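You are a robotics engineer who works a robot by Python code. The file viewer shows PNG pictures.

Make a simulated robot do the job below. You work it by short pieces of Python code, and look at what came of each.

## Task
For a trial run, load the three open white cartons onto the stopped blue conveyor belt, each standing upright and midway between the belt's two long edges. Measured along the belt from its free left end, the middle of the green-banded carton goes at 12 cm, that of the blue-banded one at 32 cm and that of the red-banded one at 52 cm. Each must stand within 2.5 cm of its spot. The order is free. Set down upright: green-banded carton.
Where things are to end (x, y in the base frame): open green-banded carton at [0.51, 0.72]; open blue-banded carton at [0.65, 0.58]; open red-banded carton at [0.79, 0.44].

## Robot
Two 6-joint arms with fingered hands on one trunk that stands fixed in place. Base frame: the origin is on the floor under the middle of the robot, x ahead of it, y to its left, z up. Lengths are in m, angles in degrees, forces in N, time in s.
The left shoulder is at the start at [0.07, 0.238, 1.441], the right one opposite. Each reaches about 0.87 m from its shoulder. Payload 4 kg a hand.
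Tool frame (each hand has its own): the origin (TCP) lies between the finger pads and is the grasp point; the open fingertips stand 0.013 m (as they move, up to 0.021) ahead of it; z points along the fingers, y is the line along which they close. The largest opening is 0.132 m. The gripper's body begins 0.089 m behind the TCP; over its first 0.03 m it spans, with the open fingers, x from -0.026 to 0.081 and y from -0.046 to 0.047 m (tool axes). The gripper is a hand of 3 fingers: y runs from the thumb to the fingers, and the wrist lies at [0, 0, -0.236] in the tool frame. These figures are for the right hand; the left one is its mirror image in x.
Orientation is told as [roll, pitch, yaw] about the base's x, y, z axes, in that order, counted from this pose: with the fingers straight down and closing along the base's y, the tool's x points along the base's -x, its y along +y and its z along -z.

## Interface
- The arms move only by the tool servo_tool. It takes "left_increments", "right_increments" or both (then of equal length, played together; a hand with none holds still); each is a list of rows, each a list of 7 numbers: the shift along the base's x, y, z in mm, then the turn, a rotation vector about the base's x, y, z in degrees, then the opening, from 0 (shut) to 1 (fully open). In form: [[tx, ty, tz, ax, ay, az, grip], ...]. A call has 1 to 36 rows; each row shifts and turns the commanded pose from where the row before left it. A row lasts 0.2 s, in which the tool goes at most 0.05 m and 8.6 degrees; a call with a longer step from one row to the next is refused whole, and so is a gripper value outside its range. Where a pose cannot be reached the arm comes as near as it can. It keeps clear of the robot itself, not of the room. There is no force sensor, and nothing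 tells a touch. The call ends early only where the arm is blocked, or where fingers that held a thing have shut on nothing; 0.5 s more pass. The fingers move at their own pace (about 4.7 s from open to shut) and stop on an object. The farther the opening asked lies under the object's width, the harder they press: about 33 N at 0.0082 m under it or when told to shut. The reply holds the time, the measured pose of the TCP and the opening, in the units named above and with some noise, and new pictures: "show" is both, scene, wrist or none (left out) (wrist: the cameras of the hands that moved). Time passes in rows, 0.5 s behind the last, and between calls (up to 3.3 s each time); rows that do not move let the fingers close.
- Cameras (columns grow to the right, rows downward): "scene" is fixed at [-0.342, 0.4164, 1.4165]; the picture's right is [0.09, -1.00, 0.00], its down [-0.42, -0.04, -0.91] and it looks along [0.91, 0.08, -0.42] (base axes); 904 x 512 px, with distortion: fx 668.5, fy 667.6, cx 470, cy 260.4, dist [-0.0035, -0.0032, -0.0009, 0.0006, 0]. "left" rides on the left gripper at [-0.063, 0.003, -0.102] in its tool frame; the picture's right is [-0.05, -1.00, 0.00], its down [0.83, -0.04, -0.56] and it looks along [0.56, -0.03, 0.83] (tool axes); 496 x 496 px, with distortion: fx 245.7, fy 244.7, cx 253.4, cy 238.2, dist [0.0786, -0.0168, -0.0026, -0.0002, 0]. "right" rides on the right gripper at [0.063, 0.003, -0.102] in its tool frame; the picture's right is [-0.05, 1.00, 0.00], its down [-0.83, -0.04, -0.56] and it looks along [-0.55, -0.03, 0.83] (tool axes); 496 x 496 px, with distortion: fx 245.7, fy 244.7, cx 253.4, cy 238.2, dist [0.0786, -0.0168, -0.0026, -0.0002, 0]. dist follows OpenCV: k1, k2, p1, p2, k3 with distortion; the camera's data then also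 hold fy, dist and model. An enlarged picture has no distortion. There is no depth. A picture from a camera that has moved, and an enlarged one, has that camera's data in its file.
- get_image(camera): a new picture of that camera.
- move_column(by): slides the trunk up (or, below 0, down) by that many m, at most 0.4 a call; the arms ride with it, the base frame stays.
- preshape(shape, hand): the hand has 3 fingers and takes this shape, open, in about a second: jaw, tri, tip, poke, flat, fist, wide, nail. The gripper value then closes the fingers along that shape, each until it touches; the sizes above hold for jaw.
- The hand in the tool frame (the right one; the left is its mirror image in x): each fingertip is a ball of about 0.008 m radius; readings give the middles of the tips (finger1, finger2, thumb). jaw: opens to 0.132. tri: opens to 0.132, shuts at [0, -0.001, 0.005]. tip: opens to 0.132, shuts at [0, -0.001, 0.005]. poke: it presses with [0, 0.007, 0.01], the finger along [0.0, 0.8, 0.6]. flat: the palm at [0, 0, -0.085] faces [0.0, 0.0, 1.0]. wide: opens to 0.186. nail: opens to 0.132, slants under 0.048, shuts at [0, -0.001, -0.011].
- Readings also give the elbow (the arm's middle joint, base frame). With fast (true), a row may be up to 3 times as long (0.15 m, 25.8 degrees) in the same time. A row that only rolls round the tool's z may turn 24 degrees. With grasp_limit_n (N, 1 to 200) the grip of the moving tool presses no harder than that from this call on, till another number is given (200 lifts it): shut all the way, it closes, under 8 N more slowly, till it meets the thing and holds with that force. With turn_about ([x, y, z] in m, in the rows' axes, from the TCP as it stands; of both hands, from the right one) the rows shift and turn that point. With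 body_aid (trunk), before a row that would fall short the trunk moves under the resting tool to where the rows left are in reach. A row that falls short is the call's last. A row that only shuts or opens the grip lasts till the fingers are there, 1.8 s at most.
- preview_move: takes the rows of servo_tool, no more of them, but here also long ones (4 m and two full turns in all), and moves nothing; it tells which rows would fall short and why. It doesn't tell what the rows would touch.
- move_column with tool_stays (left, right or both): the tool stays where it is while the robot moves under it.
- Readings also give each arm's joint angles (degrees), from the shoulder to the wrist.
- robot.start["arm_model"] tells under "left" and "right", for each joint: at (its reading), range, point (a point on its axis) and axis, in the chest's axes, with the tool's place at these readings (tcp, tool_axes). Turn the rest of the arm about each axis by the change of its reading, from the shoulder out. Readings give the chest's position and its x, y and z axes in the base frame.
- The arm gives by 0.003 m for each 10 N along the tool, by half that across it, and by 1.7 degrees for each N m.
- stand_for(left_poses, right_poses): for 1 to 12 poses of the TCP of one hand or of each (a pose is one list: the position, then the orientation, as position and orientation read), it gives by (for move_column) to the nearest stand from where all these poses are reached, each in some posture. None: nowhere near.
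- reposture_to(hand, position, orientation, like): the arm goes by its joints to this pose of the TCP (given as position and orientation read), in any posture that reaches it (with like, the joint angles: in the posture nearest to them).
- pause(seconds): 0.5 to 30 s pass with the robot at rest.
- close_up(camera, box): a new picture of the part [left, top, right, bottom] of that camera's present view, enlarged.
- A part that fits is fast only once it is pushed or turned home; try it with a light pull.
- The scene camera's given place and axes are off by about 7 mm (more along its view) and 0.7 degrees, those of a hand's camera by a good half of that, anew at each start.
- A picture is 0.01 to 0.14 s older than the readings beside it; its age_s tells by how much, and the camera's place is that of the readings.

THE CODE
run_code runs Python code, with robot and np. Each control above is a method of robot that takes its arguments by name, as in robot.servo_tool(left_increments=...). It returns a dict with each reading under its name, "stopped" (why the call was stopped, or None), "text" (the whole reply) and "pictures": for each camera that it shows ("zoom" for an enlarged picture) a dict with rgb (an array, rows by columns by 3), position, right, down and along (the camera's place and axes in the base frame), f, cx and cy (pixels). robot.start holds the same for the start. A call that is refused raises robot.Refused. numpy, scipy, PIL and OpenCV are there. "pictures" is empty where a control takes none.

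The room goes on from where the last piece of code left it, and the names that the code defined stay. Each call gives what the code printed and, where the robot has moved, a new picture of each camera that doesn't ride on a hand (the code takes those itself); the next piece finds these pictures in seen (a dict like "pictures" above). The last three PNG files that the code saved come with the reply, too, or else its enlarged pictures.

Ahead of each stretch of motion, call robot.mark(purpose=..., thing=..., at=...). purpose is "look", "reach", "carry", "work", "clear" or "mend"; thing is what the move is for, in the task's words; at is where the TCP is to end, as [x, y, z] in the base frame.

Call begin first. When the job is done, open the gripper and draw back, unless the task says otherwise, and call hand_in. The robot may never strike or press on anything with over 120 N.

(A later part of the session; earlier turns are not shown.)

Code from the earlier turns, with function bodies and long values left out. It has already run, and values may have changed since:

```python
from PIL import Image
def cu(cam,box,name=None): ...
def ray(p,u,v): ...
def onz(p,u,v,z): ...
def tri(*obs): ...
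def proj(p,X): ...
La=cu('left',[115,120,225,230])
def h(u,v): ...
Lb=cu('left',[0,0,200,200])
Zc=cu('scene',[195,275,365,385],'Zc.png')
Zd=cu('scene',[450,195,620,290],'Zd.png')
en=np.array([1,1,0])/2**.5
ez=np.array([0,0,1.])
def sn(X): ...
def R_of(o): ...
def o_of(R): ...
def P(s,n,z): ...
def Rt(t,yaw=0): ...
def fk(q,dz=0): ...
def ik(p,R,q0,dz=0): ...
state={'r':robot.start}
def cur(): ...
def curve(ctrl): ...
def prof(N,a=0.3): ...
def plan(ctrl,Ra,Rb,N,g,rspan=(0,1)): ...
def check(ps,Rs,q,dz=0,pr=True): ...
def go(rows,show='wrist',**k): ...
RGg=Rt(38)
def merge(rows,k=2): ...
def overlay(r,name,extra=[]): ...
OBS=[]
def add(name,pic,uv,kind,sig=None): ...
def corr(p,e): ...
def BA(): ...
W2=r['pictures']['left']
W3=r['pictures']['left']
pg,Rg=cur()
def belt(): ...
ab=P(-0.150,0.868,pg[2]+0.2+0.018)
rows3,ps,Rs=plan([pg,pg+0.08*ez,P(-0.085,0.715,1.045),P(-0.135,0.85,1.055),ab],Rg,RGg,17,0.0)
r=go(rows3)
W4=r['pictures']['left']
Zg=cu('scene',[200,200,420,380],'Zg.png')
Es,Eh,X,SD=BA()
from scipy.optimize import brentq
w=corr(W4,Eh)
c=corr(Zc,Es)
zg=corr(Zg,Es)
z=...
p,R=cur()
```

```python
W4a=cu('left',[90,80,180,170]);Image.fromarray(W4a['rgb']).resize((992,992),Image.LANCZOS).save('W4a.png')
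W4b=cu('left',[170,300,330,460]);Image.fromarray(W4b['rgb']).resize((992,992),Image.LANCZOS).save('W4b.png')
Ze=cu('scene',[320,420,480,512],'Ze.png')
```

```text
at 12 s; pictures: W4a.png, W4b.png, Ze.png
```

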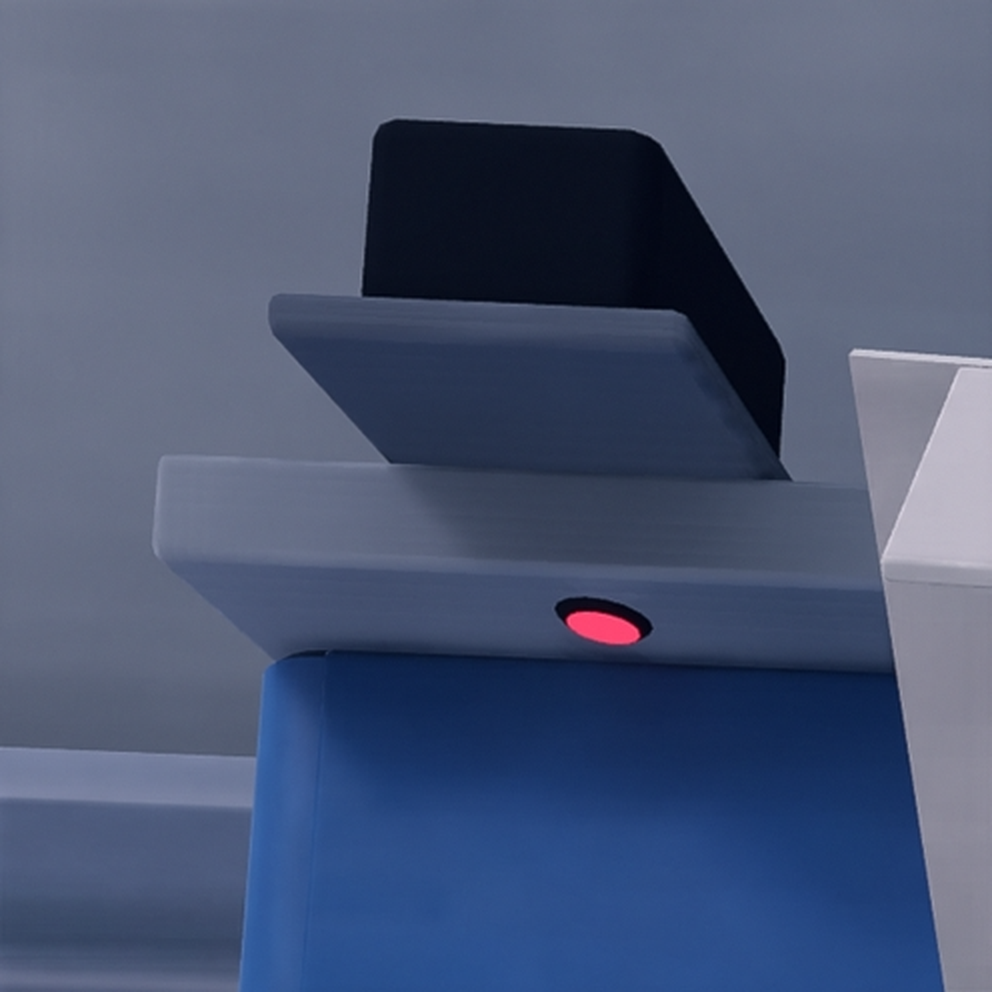

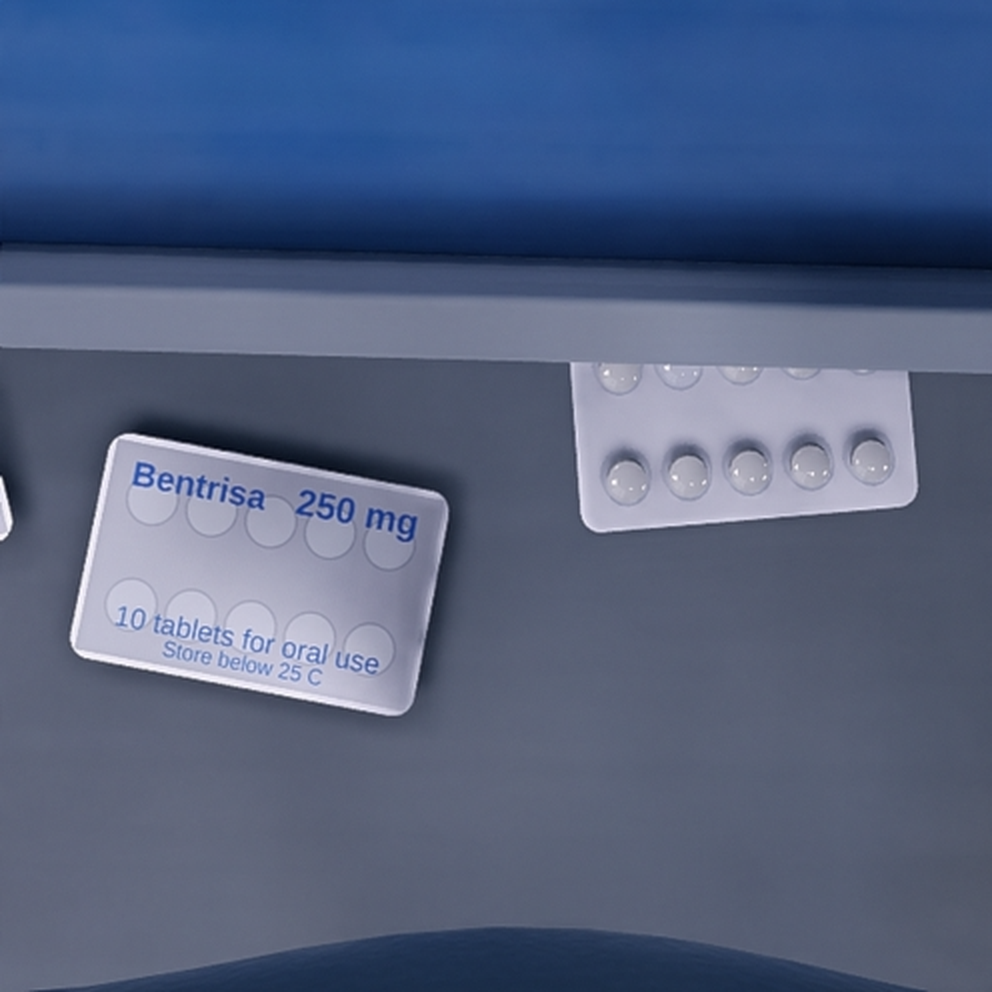

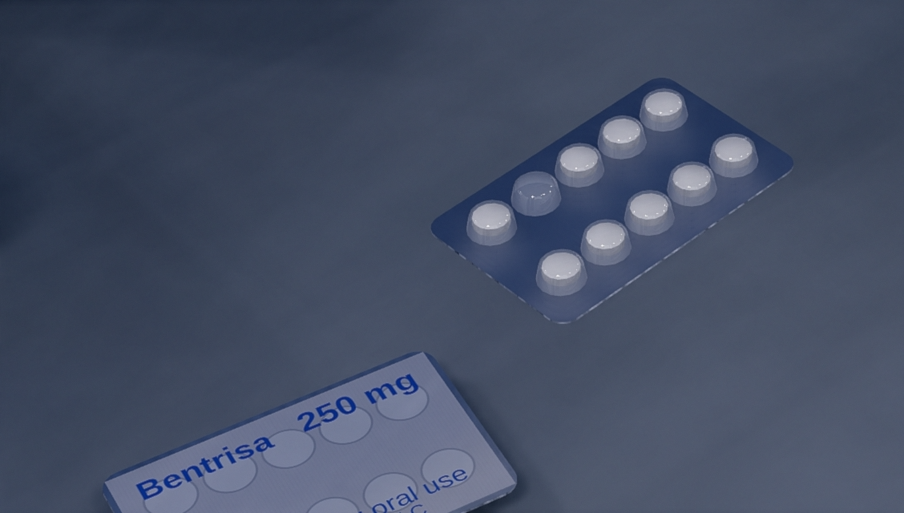

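```python
OBS[:]=[o for o in OBS if not(o[0]=='led' and o[3]=='h')]
add('led',W4a,h(603,627),'h')
add('tan',Zc,(163,165),'s');add('tan',W4a,h(327,651),'h')
add('pA',Ze,(561,266),'s');add('pA',W4b,h(626,482),'h')
add('pB',Ze,(733,149),'s');add('pB',W4b,h(871,459),'h');add('pB',La,h(108,804),'h')
add('pC',Ze,(491,216),'s');add('pC',W2,h(453,200),'h');add('pC',W3,h(460,208),'h')
add('pD',Ze,(663,103),'s');add('pD',W2,h(617,191),'h');add('pD',W3,h(623,199),'h')
def moved(pic,p1,R1,p2,R2):
    q=dict(pic);A=R2@R1.T;q['position']=p2+A@(pic['position']-p1)
    for k in('right','down','along'):q[k]=A@pic[k]
    return q
p,R=cur()
Zgm=moved(Zg,p,R,pg,Rg)
Es,Eh,X,SD=BA();print(sn(X['led']),sn(X['tan']),'table',X['greenbotFL'][2],'rim',X['greenFL'][2],[X[k][2] for k in('pA','pB','pC','pD')]);belt()
add('greenbotFL',Zgm,(412,290),'s');add('greenbotFR',Zgm,(521,257),'s')
Es,Eh,X,SD=BA();print(sn(X['led']),sn(X['tan']),'table',X['greenbotFL'][2],'rim',X['greenFL'][2],[X[k][2] for k in('pA','pB','pC','pD')]);belt()
print(W4['position'],W4a['position'],W4b['position'],W4['along'],W4a['along'],W4b['along'])
```

```text
cost 34.59965949126173 75 scene [-0.0037  0.0029  0.0081] [0.3368 0.1567 0.0827] hand [ 0.0006 -0.0003 -0.0011] [-0.2051 -0.3377  0.4008]
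[-0.2403  0.9503  0.9486] [-0.2627  0.9494  0.9445] table 0.7476375684152852 rim 0.8417724605003728 [np.float64(0.7521876831689506), np.float64(0.7522754461808273), np.float64(0.750096862803429), np.float64(0.7487105861278297)]
belt z 0.9458816464874081 rail z 0.955441254177701 near [-0.2697  0.7877  0.9554] [0.233  0.7877 0.9554] far [-0.2635  0.9459  0.9459] [0.2475 0.9457 0.9459]
cost 41.63901744398161 79 scene [-0.0039  0.0052  0.0114] [0.4711 0.2898 0.4206] hand [ 0.0027 -0.0013 -0.0002] [-0.1656 -0.4647  0.5214]
[-0.2369  0.9504  0.9502] [-0.2592  0.9496  0.946 ] table 0.74738063491389 rim 0.8411699703276035 [np.float64(0.7523628018312485), np.float64(0.7520723495081738), np.float64(0.7506306348691517), np.float64(0.7495607871327674)]
belt z 0.9452856477240034 rail z 0.9546039888260603 near [-0.2659  0.7908  0.9546] [0.2355 0.787  0.9546] far [-0.2588  0.95    0.9453] [0.2515 0.9457 0.9453]
[0.4967 0.7114 1.1519] [0.4967 0.7114 1.1519] [0.4967 0.7114 1.1519] [ 0.0735  0.04   -0.9964] [ 0.0735  0.04   -0.9964] [ 0.0735  0.04   -0.9964]
at 12 s; pictures: none, as the robot has not moved
```

```python
p,R=cur()
rows,ps,Rs=plan([p,P(-0.150,0.868,1.0125)],R,Rg,4,0.0)
r=go(rows);W5=r['pictures']['left']
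overlay(r,'o.png')
Zg2=cu('scene',[240,230,390,330],'Zg.png')
```

```text
stopped None t 13.7 sn [-0.1495  0.8682  1.0128] [0.0, -38.0, 44.9] w 0.057 [[-0.012, 0.0355, 0.0051], [0.0115, 0.0364, 0.005], [0.0009, -0.0382, 0.0039]] [4.2, 55.1, 0.0, 69.1, 33.5, -49.6, 127.3] [0.0043, 0.0019, 1.4405]
at 14 s; pictures: scene, o.png, Zg.png
```

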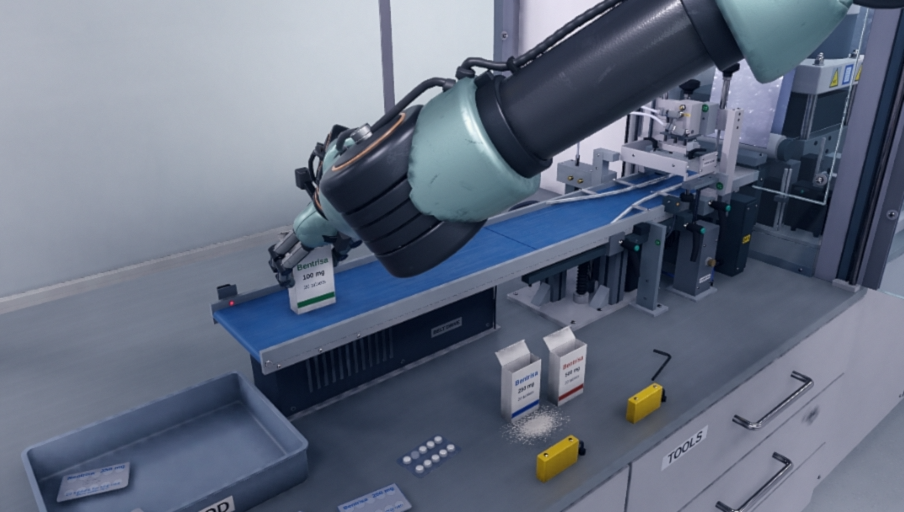

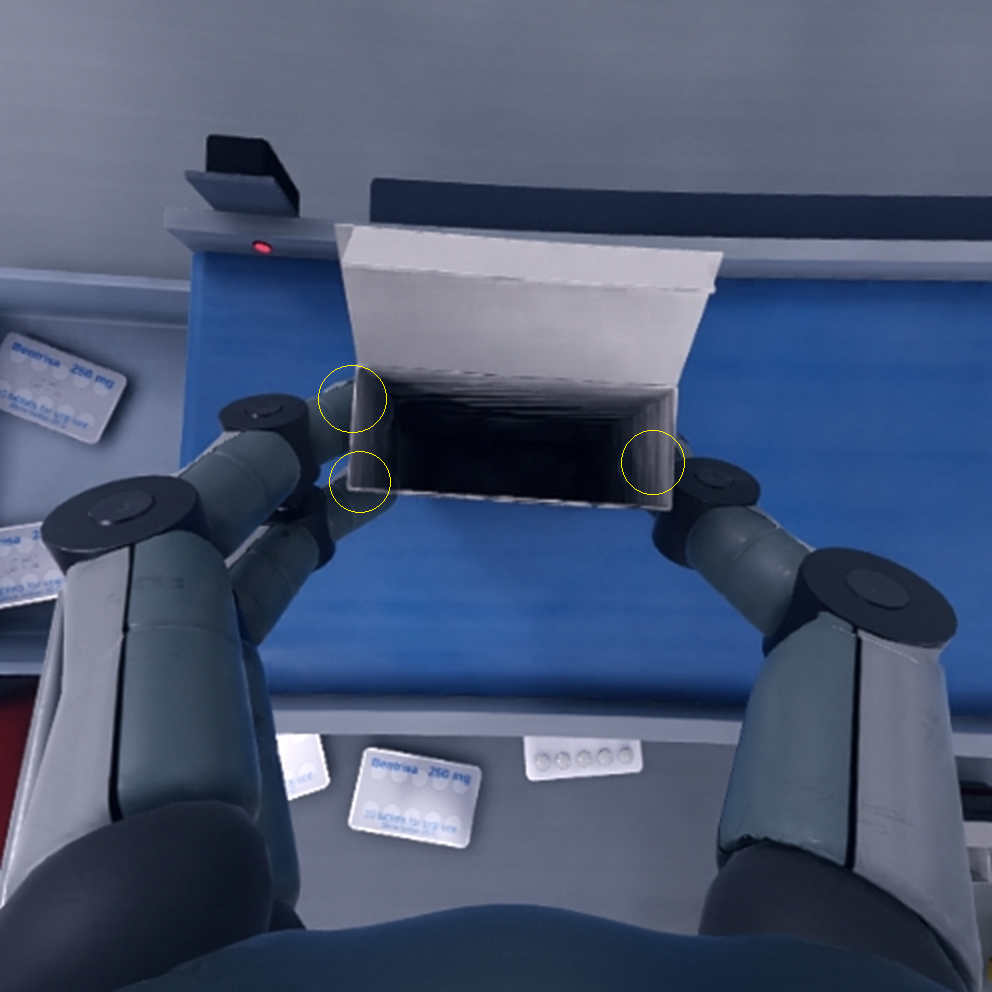

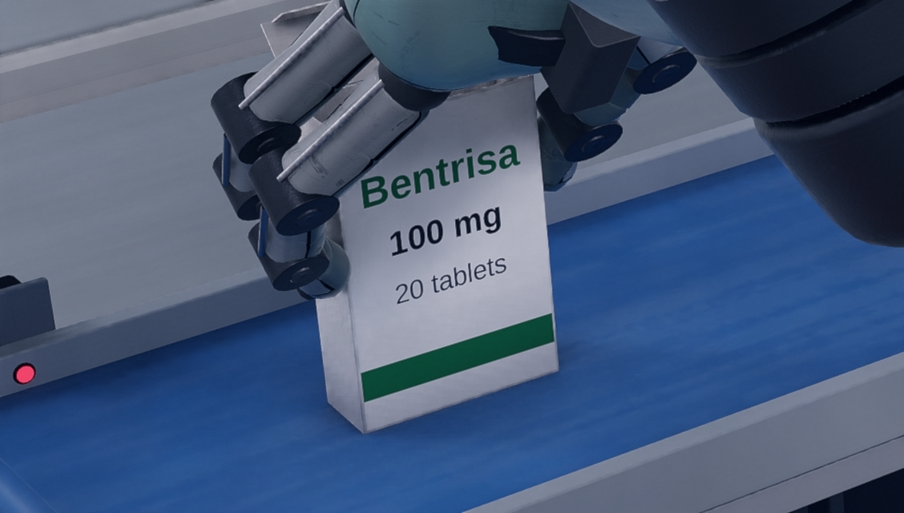

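```python
zg=corr(Zg2,Es)
for uv in[(364,433),(558,372)]:
    o,d=ray(zg,*uv);print('carton bottom',sn(o+d*(0.8567-o@en)/(d@en)))
for uv in[(300,303),(560,221)]:
    o,d=ray(zg,*uv);print('far edge',sn(o+d*(0.950-o@en)/(d@en)))
T={'position':np.array([-0.063,0.003,-0.102]),'right':np.array([-0.052,-0.9986,0]),'down':np.array([0.83,-0.044,-0.556]),'along':np.array([0.555,-0.03,0.831]),**{k:W2[k] for k in('f','fy','cx','cy','dist')}}
def onx(u,v,x):
    o,d=ray(T,*h(u,v));return o+d*(x-o[0])/d[0]
for nm,uv,x in[('f1 dip',(222,412),-.023),('f1 dip outer',(178,420),-.023),('f1 pip',(82,515),-.024),('f1 pip outer',(5,535),-.024),('th dip',(748,484),-.011),('th dip outer',(793,492),-.011),('th pip',(905,600),-.012),('th outer',(988,630),-.012)]:
    print(nm,onx(*uv,x))
for c in('red','blue'):
    for k in('FL','FR','BL','BR','flapL','tipR'):print(c,k,sn(X[c+k]))
```

```text
carton bottom [-0.1792  0.8567  0.9487]
carton bottom [-0.118   0.8567  0.9466]
far edge [-0.1526  0.95    0.945 ]
far edge [-0.0634  0.95    0.9447]
f1 dip [-0.023   0.0483 -0.0265]
f1 dip outer [-0.023   0.0533 -0.03  ]
f1 pip [-0.024   0.0498 -0.0555]
f1 pip outer [-0.024   0.0547 -0.0593]
th dip [-0.011  -0.0461 -0.0231]
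th dip outer [-0.011  -0.0535 -0.0252]
th pip [-0.012  -0.0551 -0.0524]
th outer [-0.012  -0.0624 -0.057 ]
red FL [0.1499 0.6473 0.8409]
red FR [0.2105 0.6468 0.8408]
red BL [0.1496 0.6703 0.8413]
red BR [0.2106 0.6702 0.8409]
red flapL [0.1503 0.6873 0.8585]
red tipR [0.2067 0.6787 0.8626]
blue FL [0.0614 0.6642 0.8412]
blue FR [0.1225 0.6643 0.8412]
blue BL [0.0619 0.6874 0.8414]
blue BR [0.1226 0.6873 0.8413]
blue flapL [0.0621 0.7043 0.8585]
blue tipR [0.1192 0.6961 0.8633]
at 14 s; pictures: none, as the robot has not moved
```

```python
RGr=Rt(50);DZ=-0.08
rp=P(0.179,0.655,0.816);prer=rp-0.06*RGr[:,2]
p,R=cur();p1=p-0.0025*ez
rows5,ps,Rs=plan([p1,P(-0.149,0.80,1.045),P(-0.06,0.72,1.04),P(0.17,0.615,0.99),prer-DZ*ez],R,RGr,17,[0.62]*8+[0.56]*9,rspan=(0.2,0.9))
q=check(ps,Rs,np.array(r['left_joint angles']))
print(robot.preview_move(left_increments=[[0,0,-2.5,0,0,0,0]]+rows5)['text'])
rows,ps,Rs=plan([prer,rp],RGr,RGr,3,0);q=check(ps,Rs,q,DZ)
rows,ps,Rs=plan([rp,rp+0.11*ez,P(0.19,0.715,1.05),P(0.24,0.86,1.06),P(0.25,0.865,1.011)],RGr,RGr,18,0);q=check(ps,Rs,q,DZ)
```

```text
[-0.1495  0.8682  1.0103] [  5  54  68  33 -49 126] 
[-0.1494  0.8632  1.0128] [  4  55  70  33 -50 128] 
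[-0.1484  0.8487  1.0197] [ -2  58  75  34 -50 133] 
[-0.1443  0.8259  1.0293] [ -9  63  83  34 -51 142] 
[-0.1335  0.7974  1.0383] [-17  69  92  33 -51 153] 
[-0.1134  0.7687  1.0426] [-21  71  99  29 -54 162] 
[-0.0862  0.7452  1.0409] [-18  64 105  22 -61 162] 
[-0.0563  0.7252  1.0367] [-14  54 108  14 -68 158] 
[-0.0254  0.7073  1.0313] [-11  43 109   5 -72 153] 
[0.0061 0.6908 1.0253] [ -8  33 110  -4 -74 148] 
[0.0381 0.6753 1.0186] [ -5  23 109 -13 -74 143] 
[0.0702 0.6605 1.0114] [ -3  13 107 -21 -73 140] 
[0.1019 0.646  1.002 ] [ -2   5 104 -30 -69 139] 
[0.1319 0.6321 0.9892] [ -1  -2 100 -38 -65 140] 
[0.1564 0.6205 0.9727] [  1  -7  95 -45 -61 143] 
[0.1718 0.613  0.9544] [  2  -9  90 -48 -59 146] 
[0.1779 0.6097 0.9399] [  2  -9  86 -50 -57 149] 
[0.179  0.609  0.9346] [  3  -9  85 -51 -56 150] 
every row is in reach
left fingertips at the last pose, as now bent (base frame): [[0.54, 0.338, 0.939], [0.529, 0.328, 0.92], [0.587, 0.28, 0.931]]
[0.179  0.609  0.8546] [  3  -9  85 -51 -56 150] 
[0.179  0.6229 0.8429] [  5  -8  81 -50 -55 152] 
[0.179  0.6411 0.8277] [  8  -5  75 -49 -53 155] 
[0.179 0.655 0.816] [ 10  -4  70 -49 -51 157] 
[0.179 0.655 0.816] [ 10  -4  70 -49 -51 157] 
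[0.179  0.655  0.8203] [ 10  -4  71 -49 -51 156] 
[0.179  0.6552 0.8327] [  9  -4  74 -48 -53 154] 
[0.1792 0.6559 0.8523] [  9  -4  78 -46 -56 150] 
[0.1795 0.6577 0.8773] [  8  -4  83 -44 -59 146] 
[0.1801 0.6611 0.9056] [  9  -4  88 -42 -62 143] 
[0.1811 0.6667 0.9345] [ 10  -4  91 -40 -66 139] 
[0.1826 0.6747 0.9628] [ 12  -3  94 -38 -70 136] 
[0.1847 0.686  0.99  ] [ 15  -2  95 -36 -73 134] 
[0.1883 0.7018 1.0145] [ 18  -1  95 -34 -76 132] 
[0.1941 0.723  1.034 ] [ 23   1  92 -32 -78 131] 
[0.2019 0.7482 1.047 ] [ 27   3  87 -31 -77 131] 
[0.2109 0.7754 1.0537] [ 32   5  80 -29 -75 131] 
[0.2205 0.8032 1.0554] [ 38   6  72 -28 -72 132] 
[0.2305 0.8296 1.052 ] [ 43   7  62 -29 -67 134] 
[0.2396 0.8502 1.0415] [ 48   7  51 -30 -62 137] 
[0.246  0.8611 1.0267] [ 52   7  41 -32 -57 140] 
[0.2491 0.8644 1.0151] [ 54   7  35 -34 -53 142] 
[0.25  0.865 1.011] [ 55   7  33 -34 -52 143]
at 14 s; pictures: scene
```

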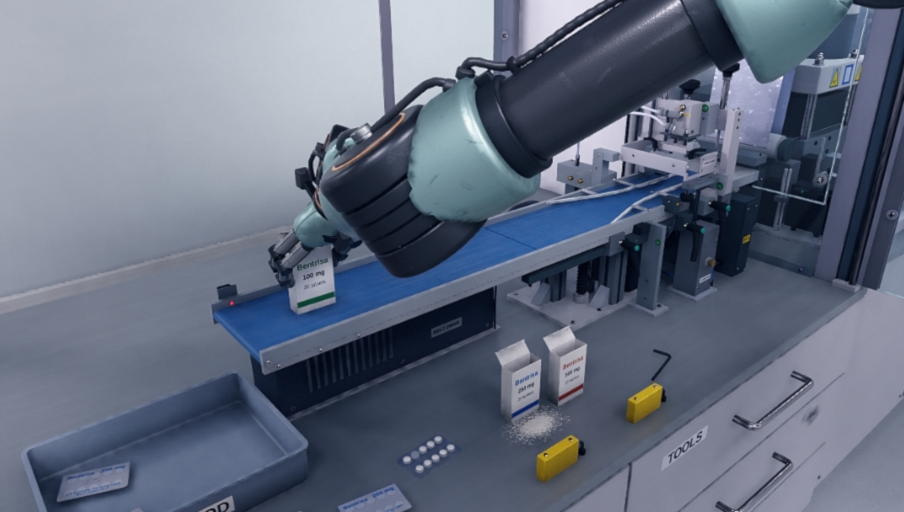

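```python
robot.mark(purpose='clear',thing='green-banded carton',at=[float(x) for x in P(-0.14,0.81,1.035)])
r=go([[0,0,-2.5,0,0,0,0],[0,0,0,0,0,0,0],[0,0,0,0,0,0,0.62]]);W6=r['pictures']['left']
overlay(r,'o.png')
Zg3=cu('scene',[240,230,390,330],'Zg.png')
```

```text
stopped None t 15.1 sn [-0.1488  0.8684  1.0097] [-0.5, -37.7, 45.2] w 0.0791 [[-0.0126, 0.0495, 0.0054], [0.0117, 0.0479, 0.0049], [-0.0001, -0.0494, 0.0037]] [4.3, 54.8, 0.0, 68.5, 34.1, -49.2, 126.7] [0.0029, 0.0012, 1.4408]
at 15 s; pictures: scene, o.png, Zg.png
```

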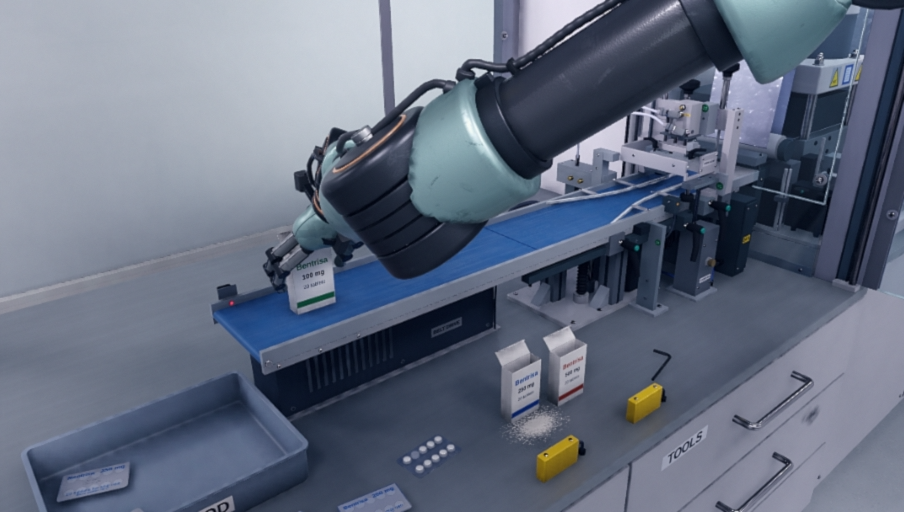

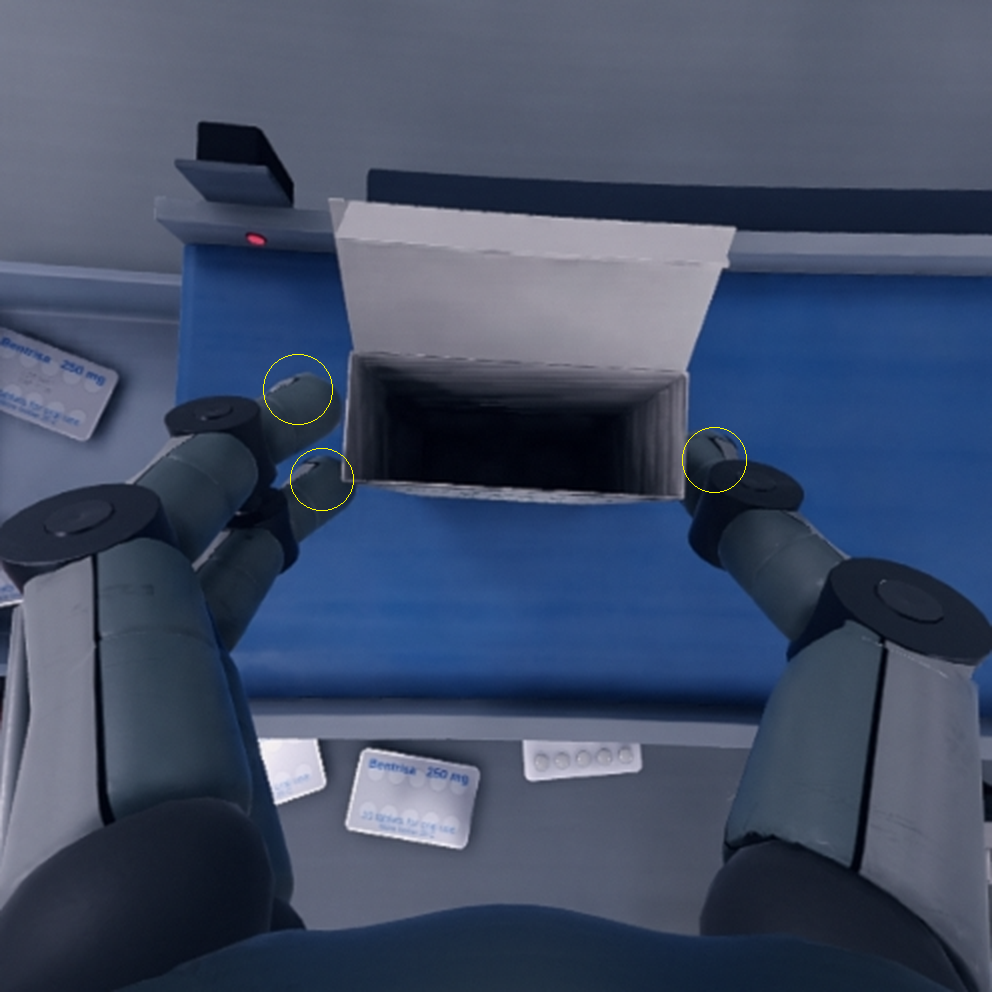

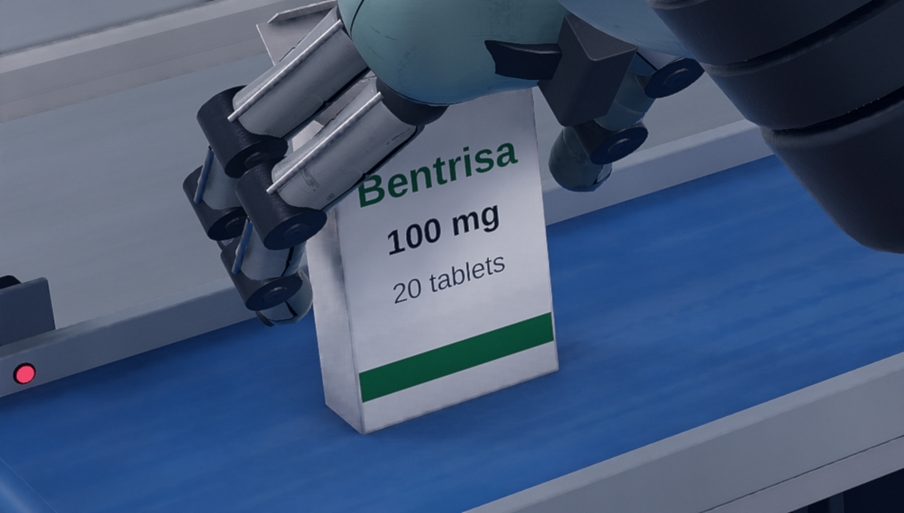

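```python
DZ=-0.09
p,R=cur()
rows5,ps,Rs=plan([p,P(-0.149,0.80,1.045),P(-0.06,0.72,1.04),P(0.16,0.62,0.995),prer-DZ*ez],R,RGr,17,[0.62]*8+[0.56]*9,rspan=(0.2,0.9))
robot.mark(purpose='reach',thing='red-banded carton',at=[float(x) for x in rp])
r=go(rows5);W7=r['pictures']['left']
if r['stopped'] is None and np.linalg.norm(np.array(r['left_position'])-(prer-DZ*ez))<0.008:
    r=robot.move_column(by=DZ);state['r']=r;print(r['text'])
    W8=robot.get_image(camera='left')['pictures']['left'];r['pictures']={'left':W8}
    overlay(r,'o.png')
Image.fromarray(W7['rgb']).resize((992,992),Image.LANCZOS).save('W7.png')
```

```text
stopped None t 19.6 sn [0.1783 0.6089 0.9441] [0.0, -49.9, 45.3] w 0.0742 [[-0.011, 0.0449, 0.0052], [0.012, 0.0447, 0.0052], [0.0, -0.0457, 0.0044]] [2.0, -9.7, 0.0, 88.0, -50.1, -57.5, 147.9] [0.0042, -0.0015, 1.4412]
time_s: 21.3
left_position: [0.5564, 0.3045, 0.8548]
left_orientation: [0.0, -49.9, 45.3]
left_width: 0.0742
left_shape: jaw
left_fingertips: [[-0.011, 0.0449, 0.0052], [0.012, 0.0447, 0.0052], [0.0, -0.0457, 0.0044]]
left_joint angles: [2.0, -9.8, 0.0, 88.2, -50.1, -57.7, 147.7]
left_elbow: [0.1098, 0.1828, 1.0341]
right_position: [0.6568, -0.2377, 1.0713]
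right_orientation: [0.1, 0.1, 0.0]
right_width: 0.132
right_shape: jaw
right_fingertips: [[0.0127, 0.0736, 0.0047], [-0.0116, 0.0742, 0.0043], [0.0, -0.0752, 0.0044]]
right_joint angles: [57.0, 0.0, 0.0, 58.5, 0.0, -115.3, -90.0]
right_elbow: [0.3562, -0.2374, 1.2016]
trunk travel left (down, up): [-0.797, 0.143]
chest position: [0.0039, -0.0005, 1.3507]
chest axes: [[1.0, 0.0, -0.0027], [0.0, 1.0, 0.0002], [0.0027, -0.0002, 1.0]]
at 21 s; pictures: scene, o.png, W7.png
```

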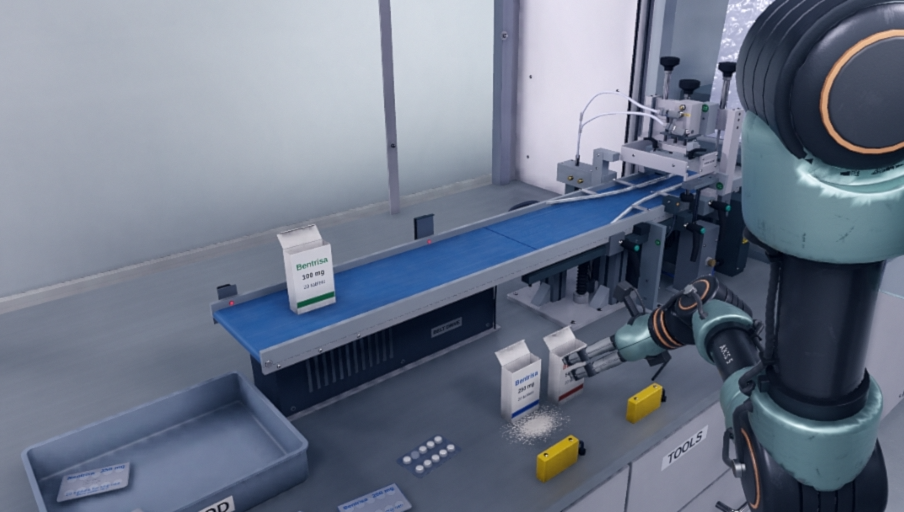

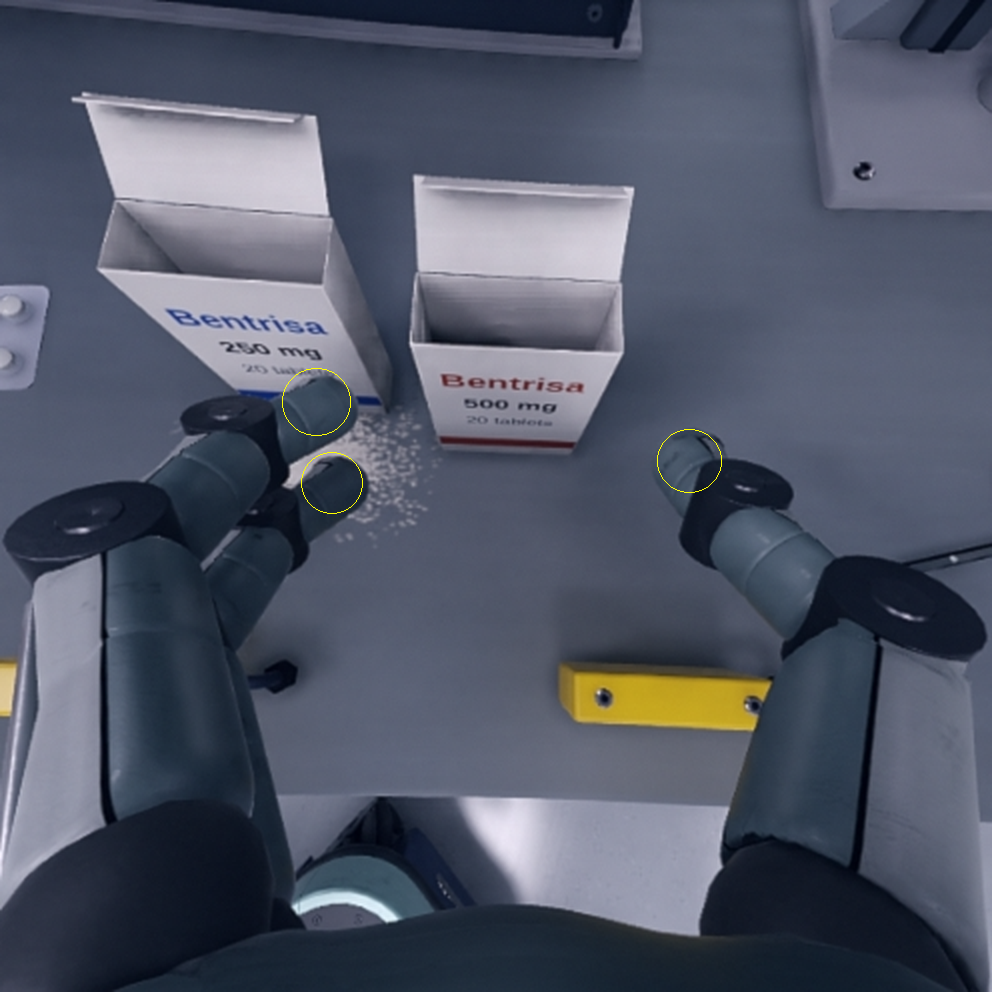

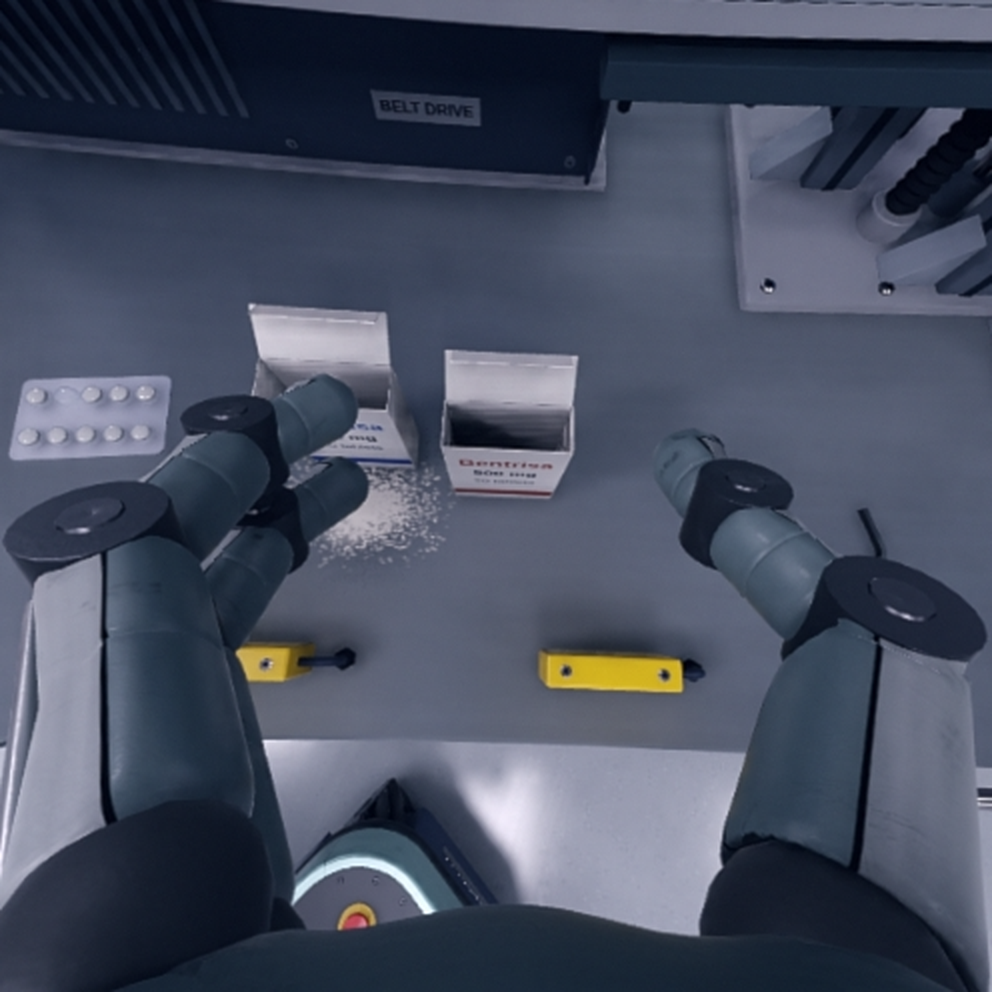

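```python
OBS[:]=[o for o in OBS if o[1] is not Zgm]
for k,b in [('redFL',(410,343)),('redFR',(623,353)),('redBL',(416,273)),('redBR',(620,283)),('redflapL',(414,176)),('redbotFR',(573,453)),('blueFL',(97,268)),('blueFR',(322,285)),('blueBL',(116,199)),('blueBR',(331,217)),('s1a',(604,697)),('s1b',(753,705))]:
    add(k,W8,h(*b),'h')
for k,b in [('redFL',(442,446)),('redFR',(573,451)),('redBL',(444,402)),('redBR',(573,407)),('redbotFR',(551,499)),('s1a',(566,671)),('s1b',(665,675)),('s2b',(266,663)),('pA',(28,437)),('pB',(140,433)),('pC',(36,395)),('pD',(146,393))]:
    add(k,W7,h(*b),'h')
Es,Eh,X,SD=BA()
for c in('red','blue','green'): print(c,sn(np.mean([X[c+k] for k in('FL','FR','BL','BR')],0)))
for c in('red','blue'):
    for k in('FL','FR','BL','BR'):print(c,k,sn(X[c+k]))
print(sn(X['tan']),sn(X['redbotFR']));belt()
w=corr(W8,Eh)
print(sn(np.mean([onz(w,*h(*b),X['redFL'][2]) for b in[(410,343),(623,353),(416,273),(620,283)]],0)))
w=corr(W3,Eh)
print('green at grasp',sn(np.mean([onz(w,*h(*b),X['redFL'][2]) for b in[(348,486),(672,508),(358,364),(678,385)]],0)),sn(pg))
```

```text
cost 47.94568167050251 123 scene [-0.005   0.0051  0.0074] [0.5488 0.1736 0.1194] hand [-0.0003 -0.0015 -0.0025] [-0.2728 -0.3755  0.2747]
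red [0.1788 0.6601 0.843 ]
blue [0.0904 0.6769 0.8432]
green [-0.0918  0.6     0.8432]
red FL [0.1483 0.6486 0.8428]
red FR [0.2094 0.6485 0.843 ]
red BL [0.148  0.6716 0.8432]
red BR [0.2093 0.6718 0.843 ]
blue FL [0.0596 0.6651 0.843 ]
blue FR [0.121  0.6654 0.8431]
blue BL [0.06   0.6883 0.8433]
blue BR [0.121  0.6886 0.8433]
[-0.2635  0.9497  0.9465] [0.2094 0.6485 0.7494]
belt z 0.9477890182921515 rail z 0.9570579652345038 near [-0.2706  0.7879  0.9571] [0.2333 0.7893 0.9571] far [-0.2642  0.9464  0.9478] [0.2483 0.948  0.9478]
[0.179  0.6602 0.8428]
green at grasp [-0.092   0.6005  0.8428] [-0.0936  0.5972  0.8154]
at 21 s; pictures: none, as the robot has not moved
```

```python
rp=P(0.1783,0.6565,0.816)
p,R=cur()
rows,ps,Rs=plan([p,rp],R,RGr,6,0.54)
r=go(rows+[[0,0,0,0,0,0,0.54],[0,0,0,0,0,0,0.0]],grasp_limit_n=6);W9=r['pictures']['left'];pr,Rr=cur()
overlay(r,'o.png')
Zr=cu('scene',[470,318,630,428],'Zr.png')
```

```text
stopped None t 24.0 sn [0.1788 0.6582 0.8143] [0.1, -50.0, 44.8] w 0.0577 [[-0.0125, 0.0361, 0.0047], [0.0123, 0.0374, 0.0046], [0.0011, -0.0377, 0.0033]] [9.3, -3.4, 0.0, 73.0, -47.6, -52.0, 154.4] [0.0044, -0.0003, 1.3507]
at 24 s; pictures: scene, o.png, Zr.png
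```

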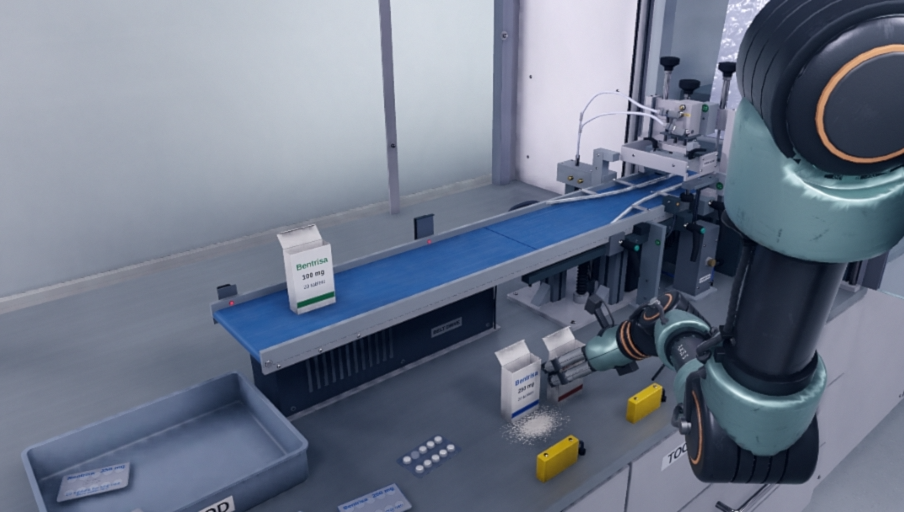

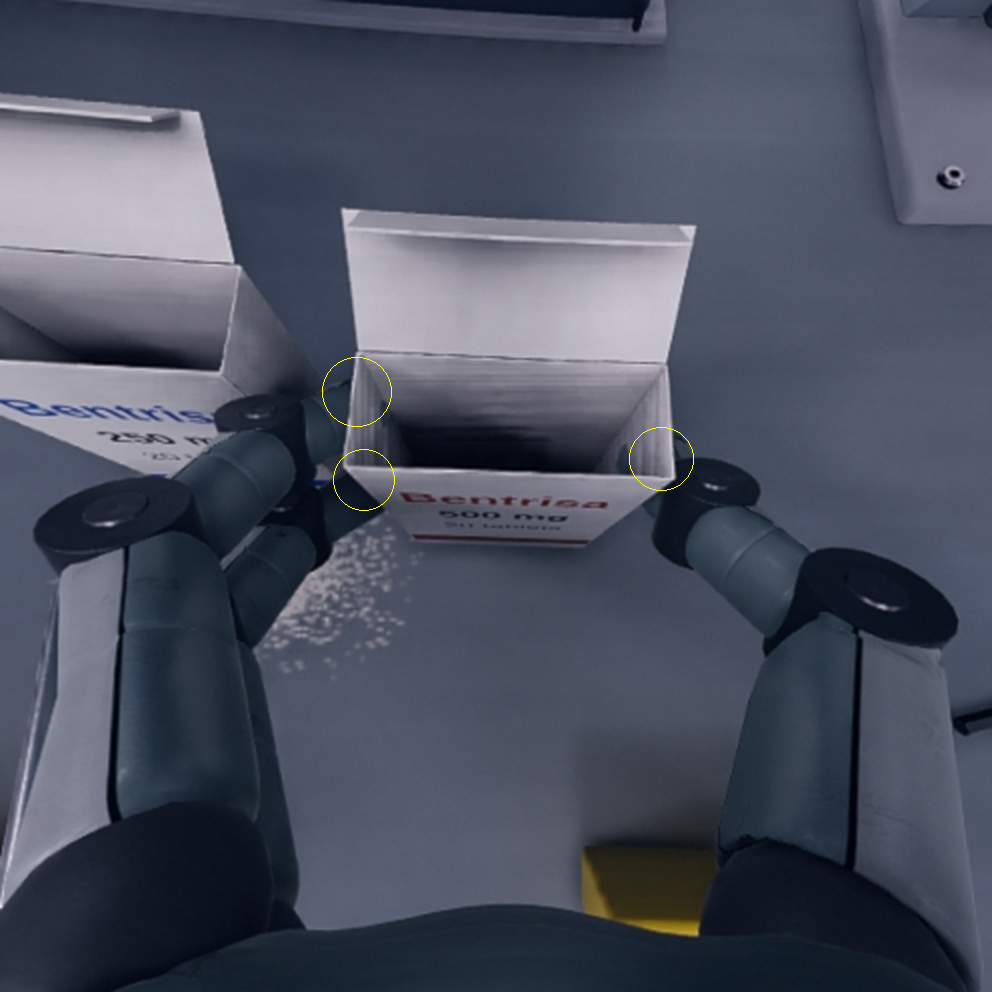

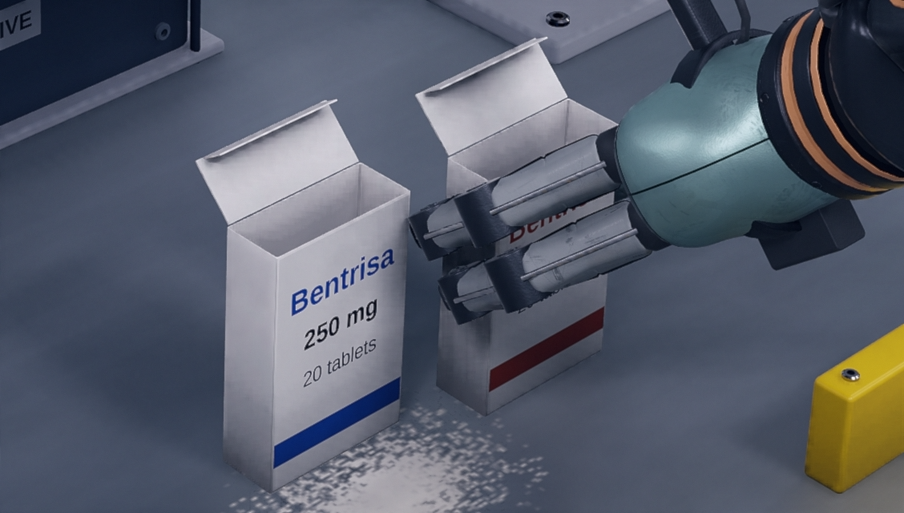

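```python
def carry_rows(p,R,goal,N=17):
    a=sn(p);b=sn(goal);top=goal+0.008*ez
    ctrl=[p,p+0.11*ez,P(a[0]+0.15*(b[0]-a[0]),0.72,1.055),P(b[0],b[1]-0.002,1.06),top]
    Xc,L=curve(ctrl)
    t=(np.arange(N)+.5)/N;v=np.sin(np.minimum(1,np.minimum(t,1.03-t)/0.3)*np.pi/2);u=np.r_[0,np.cumsum(v)/v.sum()]
    ps=np.c_[[np.interp(u*L[-1],L,Xc[:,i]) for i in range(3)]].T
    ps=np.r_[ps,[goal+0.003*ez,goal]]
    return [[float(x) for x in np.r_[(ps[i+1]-ps[i])*1000,0,0,0,0]] for i in range(len(ps)-1)],ps
goal=P(0.2505,0.867,1.013)
rows,ps=carry_rows(pr,Rr,goal)
for p_ in ps: print(sn(p_))
pv=robot.preview_move(left_increments=rows)['text'];print(pv)
if 'every row is in reach' in pv:
    robot.mark(purpose='carry',thing='red-banded carton',at=[float(x) for x in goal])
    r=go(rows);W10=r['pictures']['left'];overlay(r,'o.png')
    Zr2=cu('scene',[440,165,600,275],'Zr.png')
```

```text
[0.1788 0.6582 0.8143]
[0.1788 0.6583 0.8189]
[0.1789 0.6585 0.8323]
[0.179  0.6593 0.8532]
[0.1794 0.6613 0.8795]
[0.18   0.6652 0.9088]
[0.1811 0.6712 0.9382]
[0.1826 0.6798 0.9669]
[0.1846 0.6915 0.9945]
[0.1887 0.7079 1.0192]
[0.1955 0.7295 1.0387]
[0.2049 0.7551 1.0511]
[0.2158 0.7824 1.0568]
[0.2274 0.8101 1.0575]
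[0.2382 0.836  1.0538]
[0.2464 0.8561 1.044 ]
[0.25   0.8654 1.03  ]
[0.2505 0.867  1.021 ]
[0.2505 0.867  1.016 ]
[0.2505 0.867  1.013 ]
every row is in reach
left fingertips at the last pose, as now bent (base frame): [[0.771, 0.47, 1.02], [0.76, 0.459, 1.001], [0.818, 0.411, 1.011]]
stopped None t 29.0 sn [0.25   0.8661 1.0134] [0.2, -49.9, 44.7] w 0.0571 [[-0.0125, 0.0361, 0.0047], [0.0123, 0.0374, 0.0046], [0.0011, -0.0377, 0.0033]] [52.7, 6.9, 0.0, 40.2, -31.8, -56.1, 140.0] [0.0053, 0.0005, 1.3503]
at 29 s; pictures: scene, o.png, Zr.png
```

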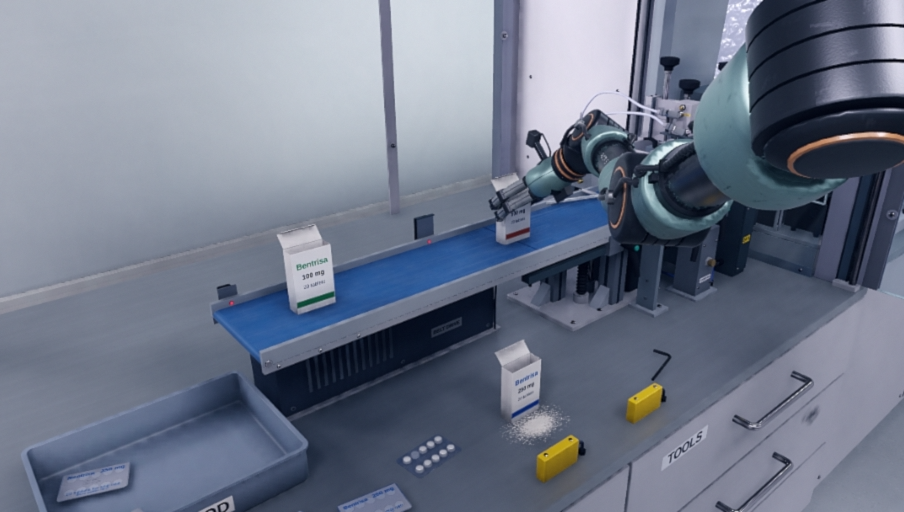

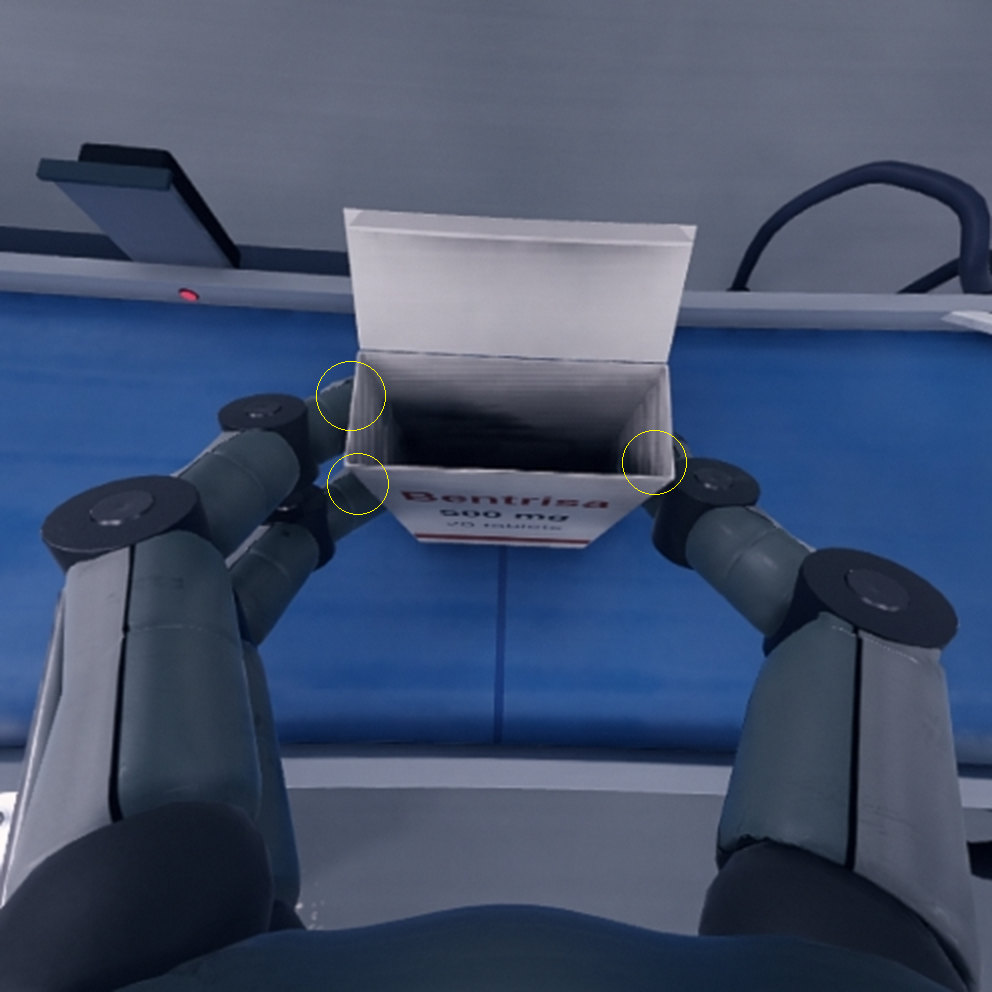

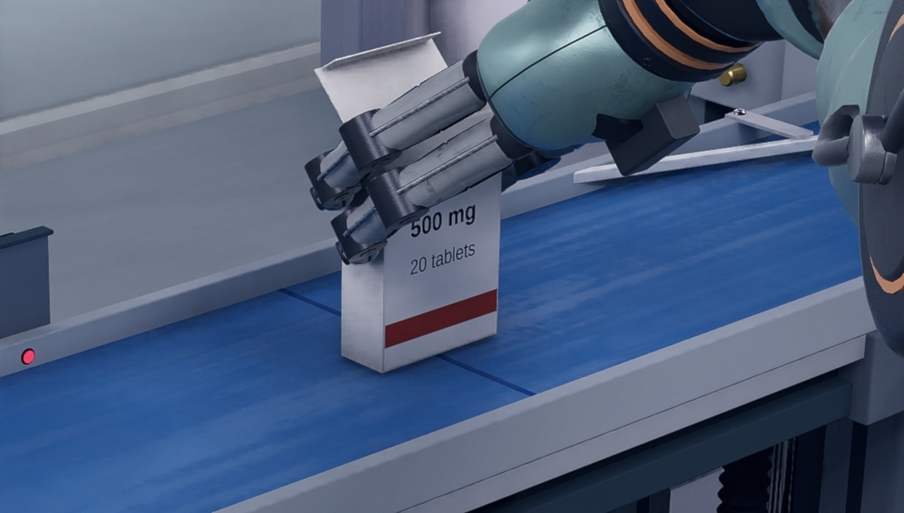

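```python
robot.mark(purpose='clear',thing='red-banded carton',at=[float(x) for x in cur()[0]-0.0015*ez])
r=go([[0,0,-1.5,0,0,0,0],[0,0,0,0,0,0,0.62]])
overlay(r,'o.png')
Zr3=cu('scene',[440,165,600,275],'Zr.png')
bp=P(0.0898,0.6730,0.816);preb=bp-0.055*RGr[:,2]
p,R=cur()
rows6,ps,Rs=plan([p,P(0.250,0.79,1.045),P(0.19,0.68,1.02),P(0.09,0.585,0.90),preb],R,RGr,15,[0.62]*7+[0.58]*8)
q=check(ps,Rs,np.array(r['left_joint angles']),DZ)
print(robot.preview_move(left_increments=rows6)['text'])
```

```text
stopped None t 30.2 sn [0.2511 0.8657 1.0113] [0.1, -50.0, 44.7] w 0.0792 [[-0.012, 0.0483, 0.0053], [0.0112, 0.0482, 0.0048], [-0.0001, -0.0498, 0.0038]] [52.8, 6.9, 0.0, 39.7, -32.0, -55.8, 140.3] [0.0053, 0.0005, 1.3503]
[0.2511 0.8657 1.0113] [ 55   7  35 -33 -54 142] 
[0.251  0.86   1.0138] [ 53   6  39 -33 -56 141] 
[0.2501 0.8433 1.0204] [ 48   6  49 -32 -61 138] 
[0.2471 0.8171 1.0287] [ 43   4  60 -31 -66 136] 
[0.24   0.7846 1.0349] [ 37   2  71 -32 -71 134] 
[0.2278 0.7508 1.0351] [ 31   1  82 -33 -75 132] 
[0.2112 0.7197 1.0281] [ 25  -1  90 -35 -77 131] 
[0.1926 0.6919 1.0147] [ 18  -2  97 -36 -78 130] 
[0.1732 0.6674 0.9968] [ 12  -3 102 -37 -76 131] 
[0.1535 0.6459 0.9758] [  6  -4 106 -38 -74 132] 
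[0.1338 0.6268 0.9524] [  0  -4 108 -38 -71 134] 
[0.1148 0.6126 0.9255] [ -5  -3 109 -38 -68 137] 
[0.0994 0.6086 0.8958] [ -8  -1 106 -38 -64 141] 
[0.0918 0.6165 0.8707] [ -8   1 102 -38 -60 144] 
[0.0899 0.6267 0.856 ] [ -7   3  98 -37 -59 147] 
[0.0898 0.6309 0.8514] [ -6   3  97 -37 -58 147] 
every row is in reach
left fingertips at the last pose, as now bent (base frame): [[0.483, 0.426, 0.858], [0.472, 0.415, 0.84], [0.547, 0.35, 0.85]]
at 30 s; pictures: scene, o.png, Zr.png
```

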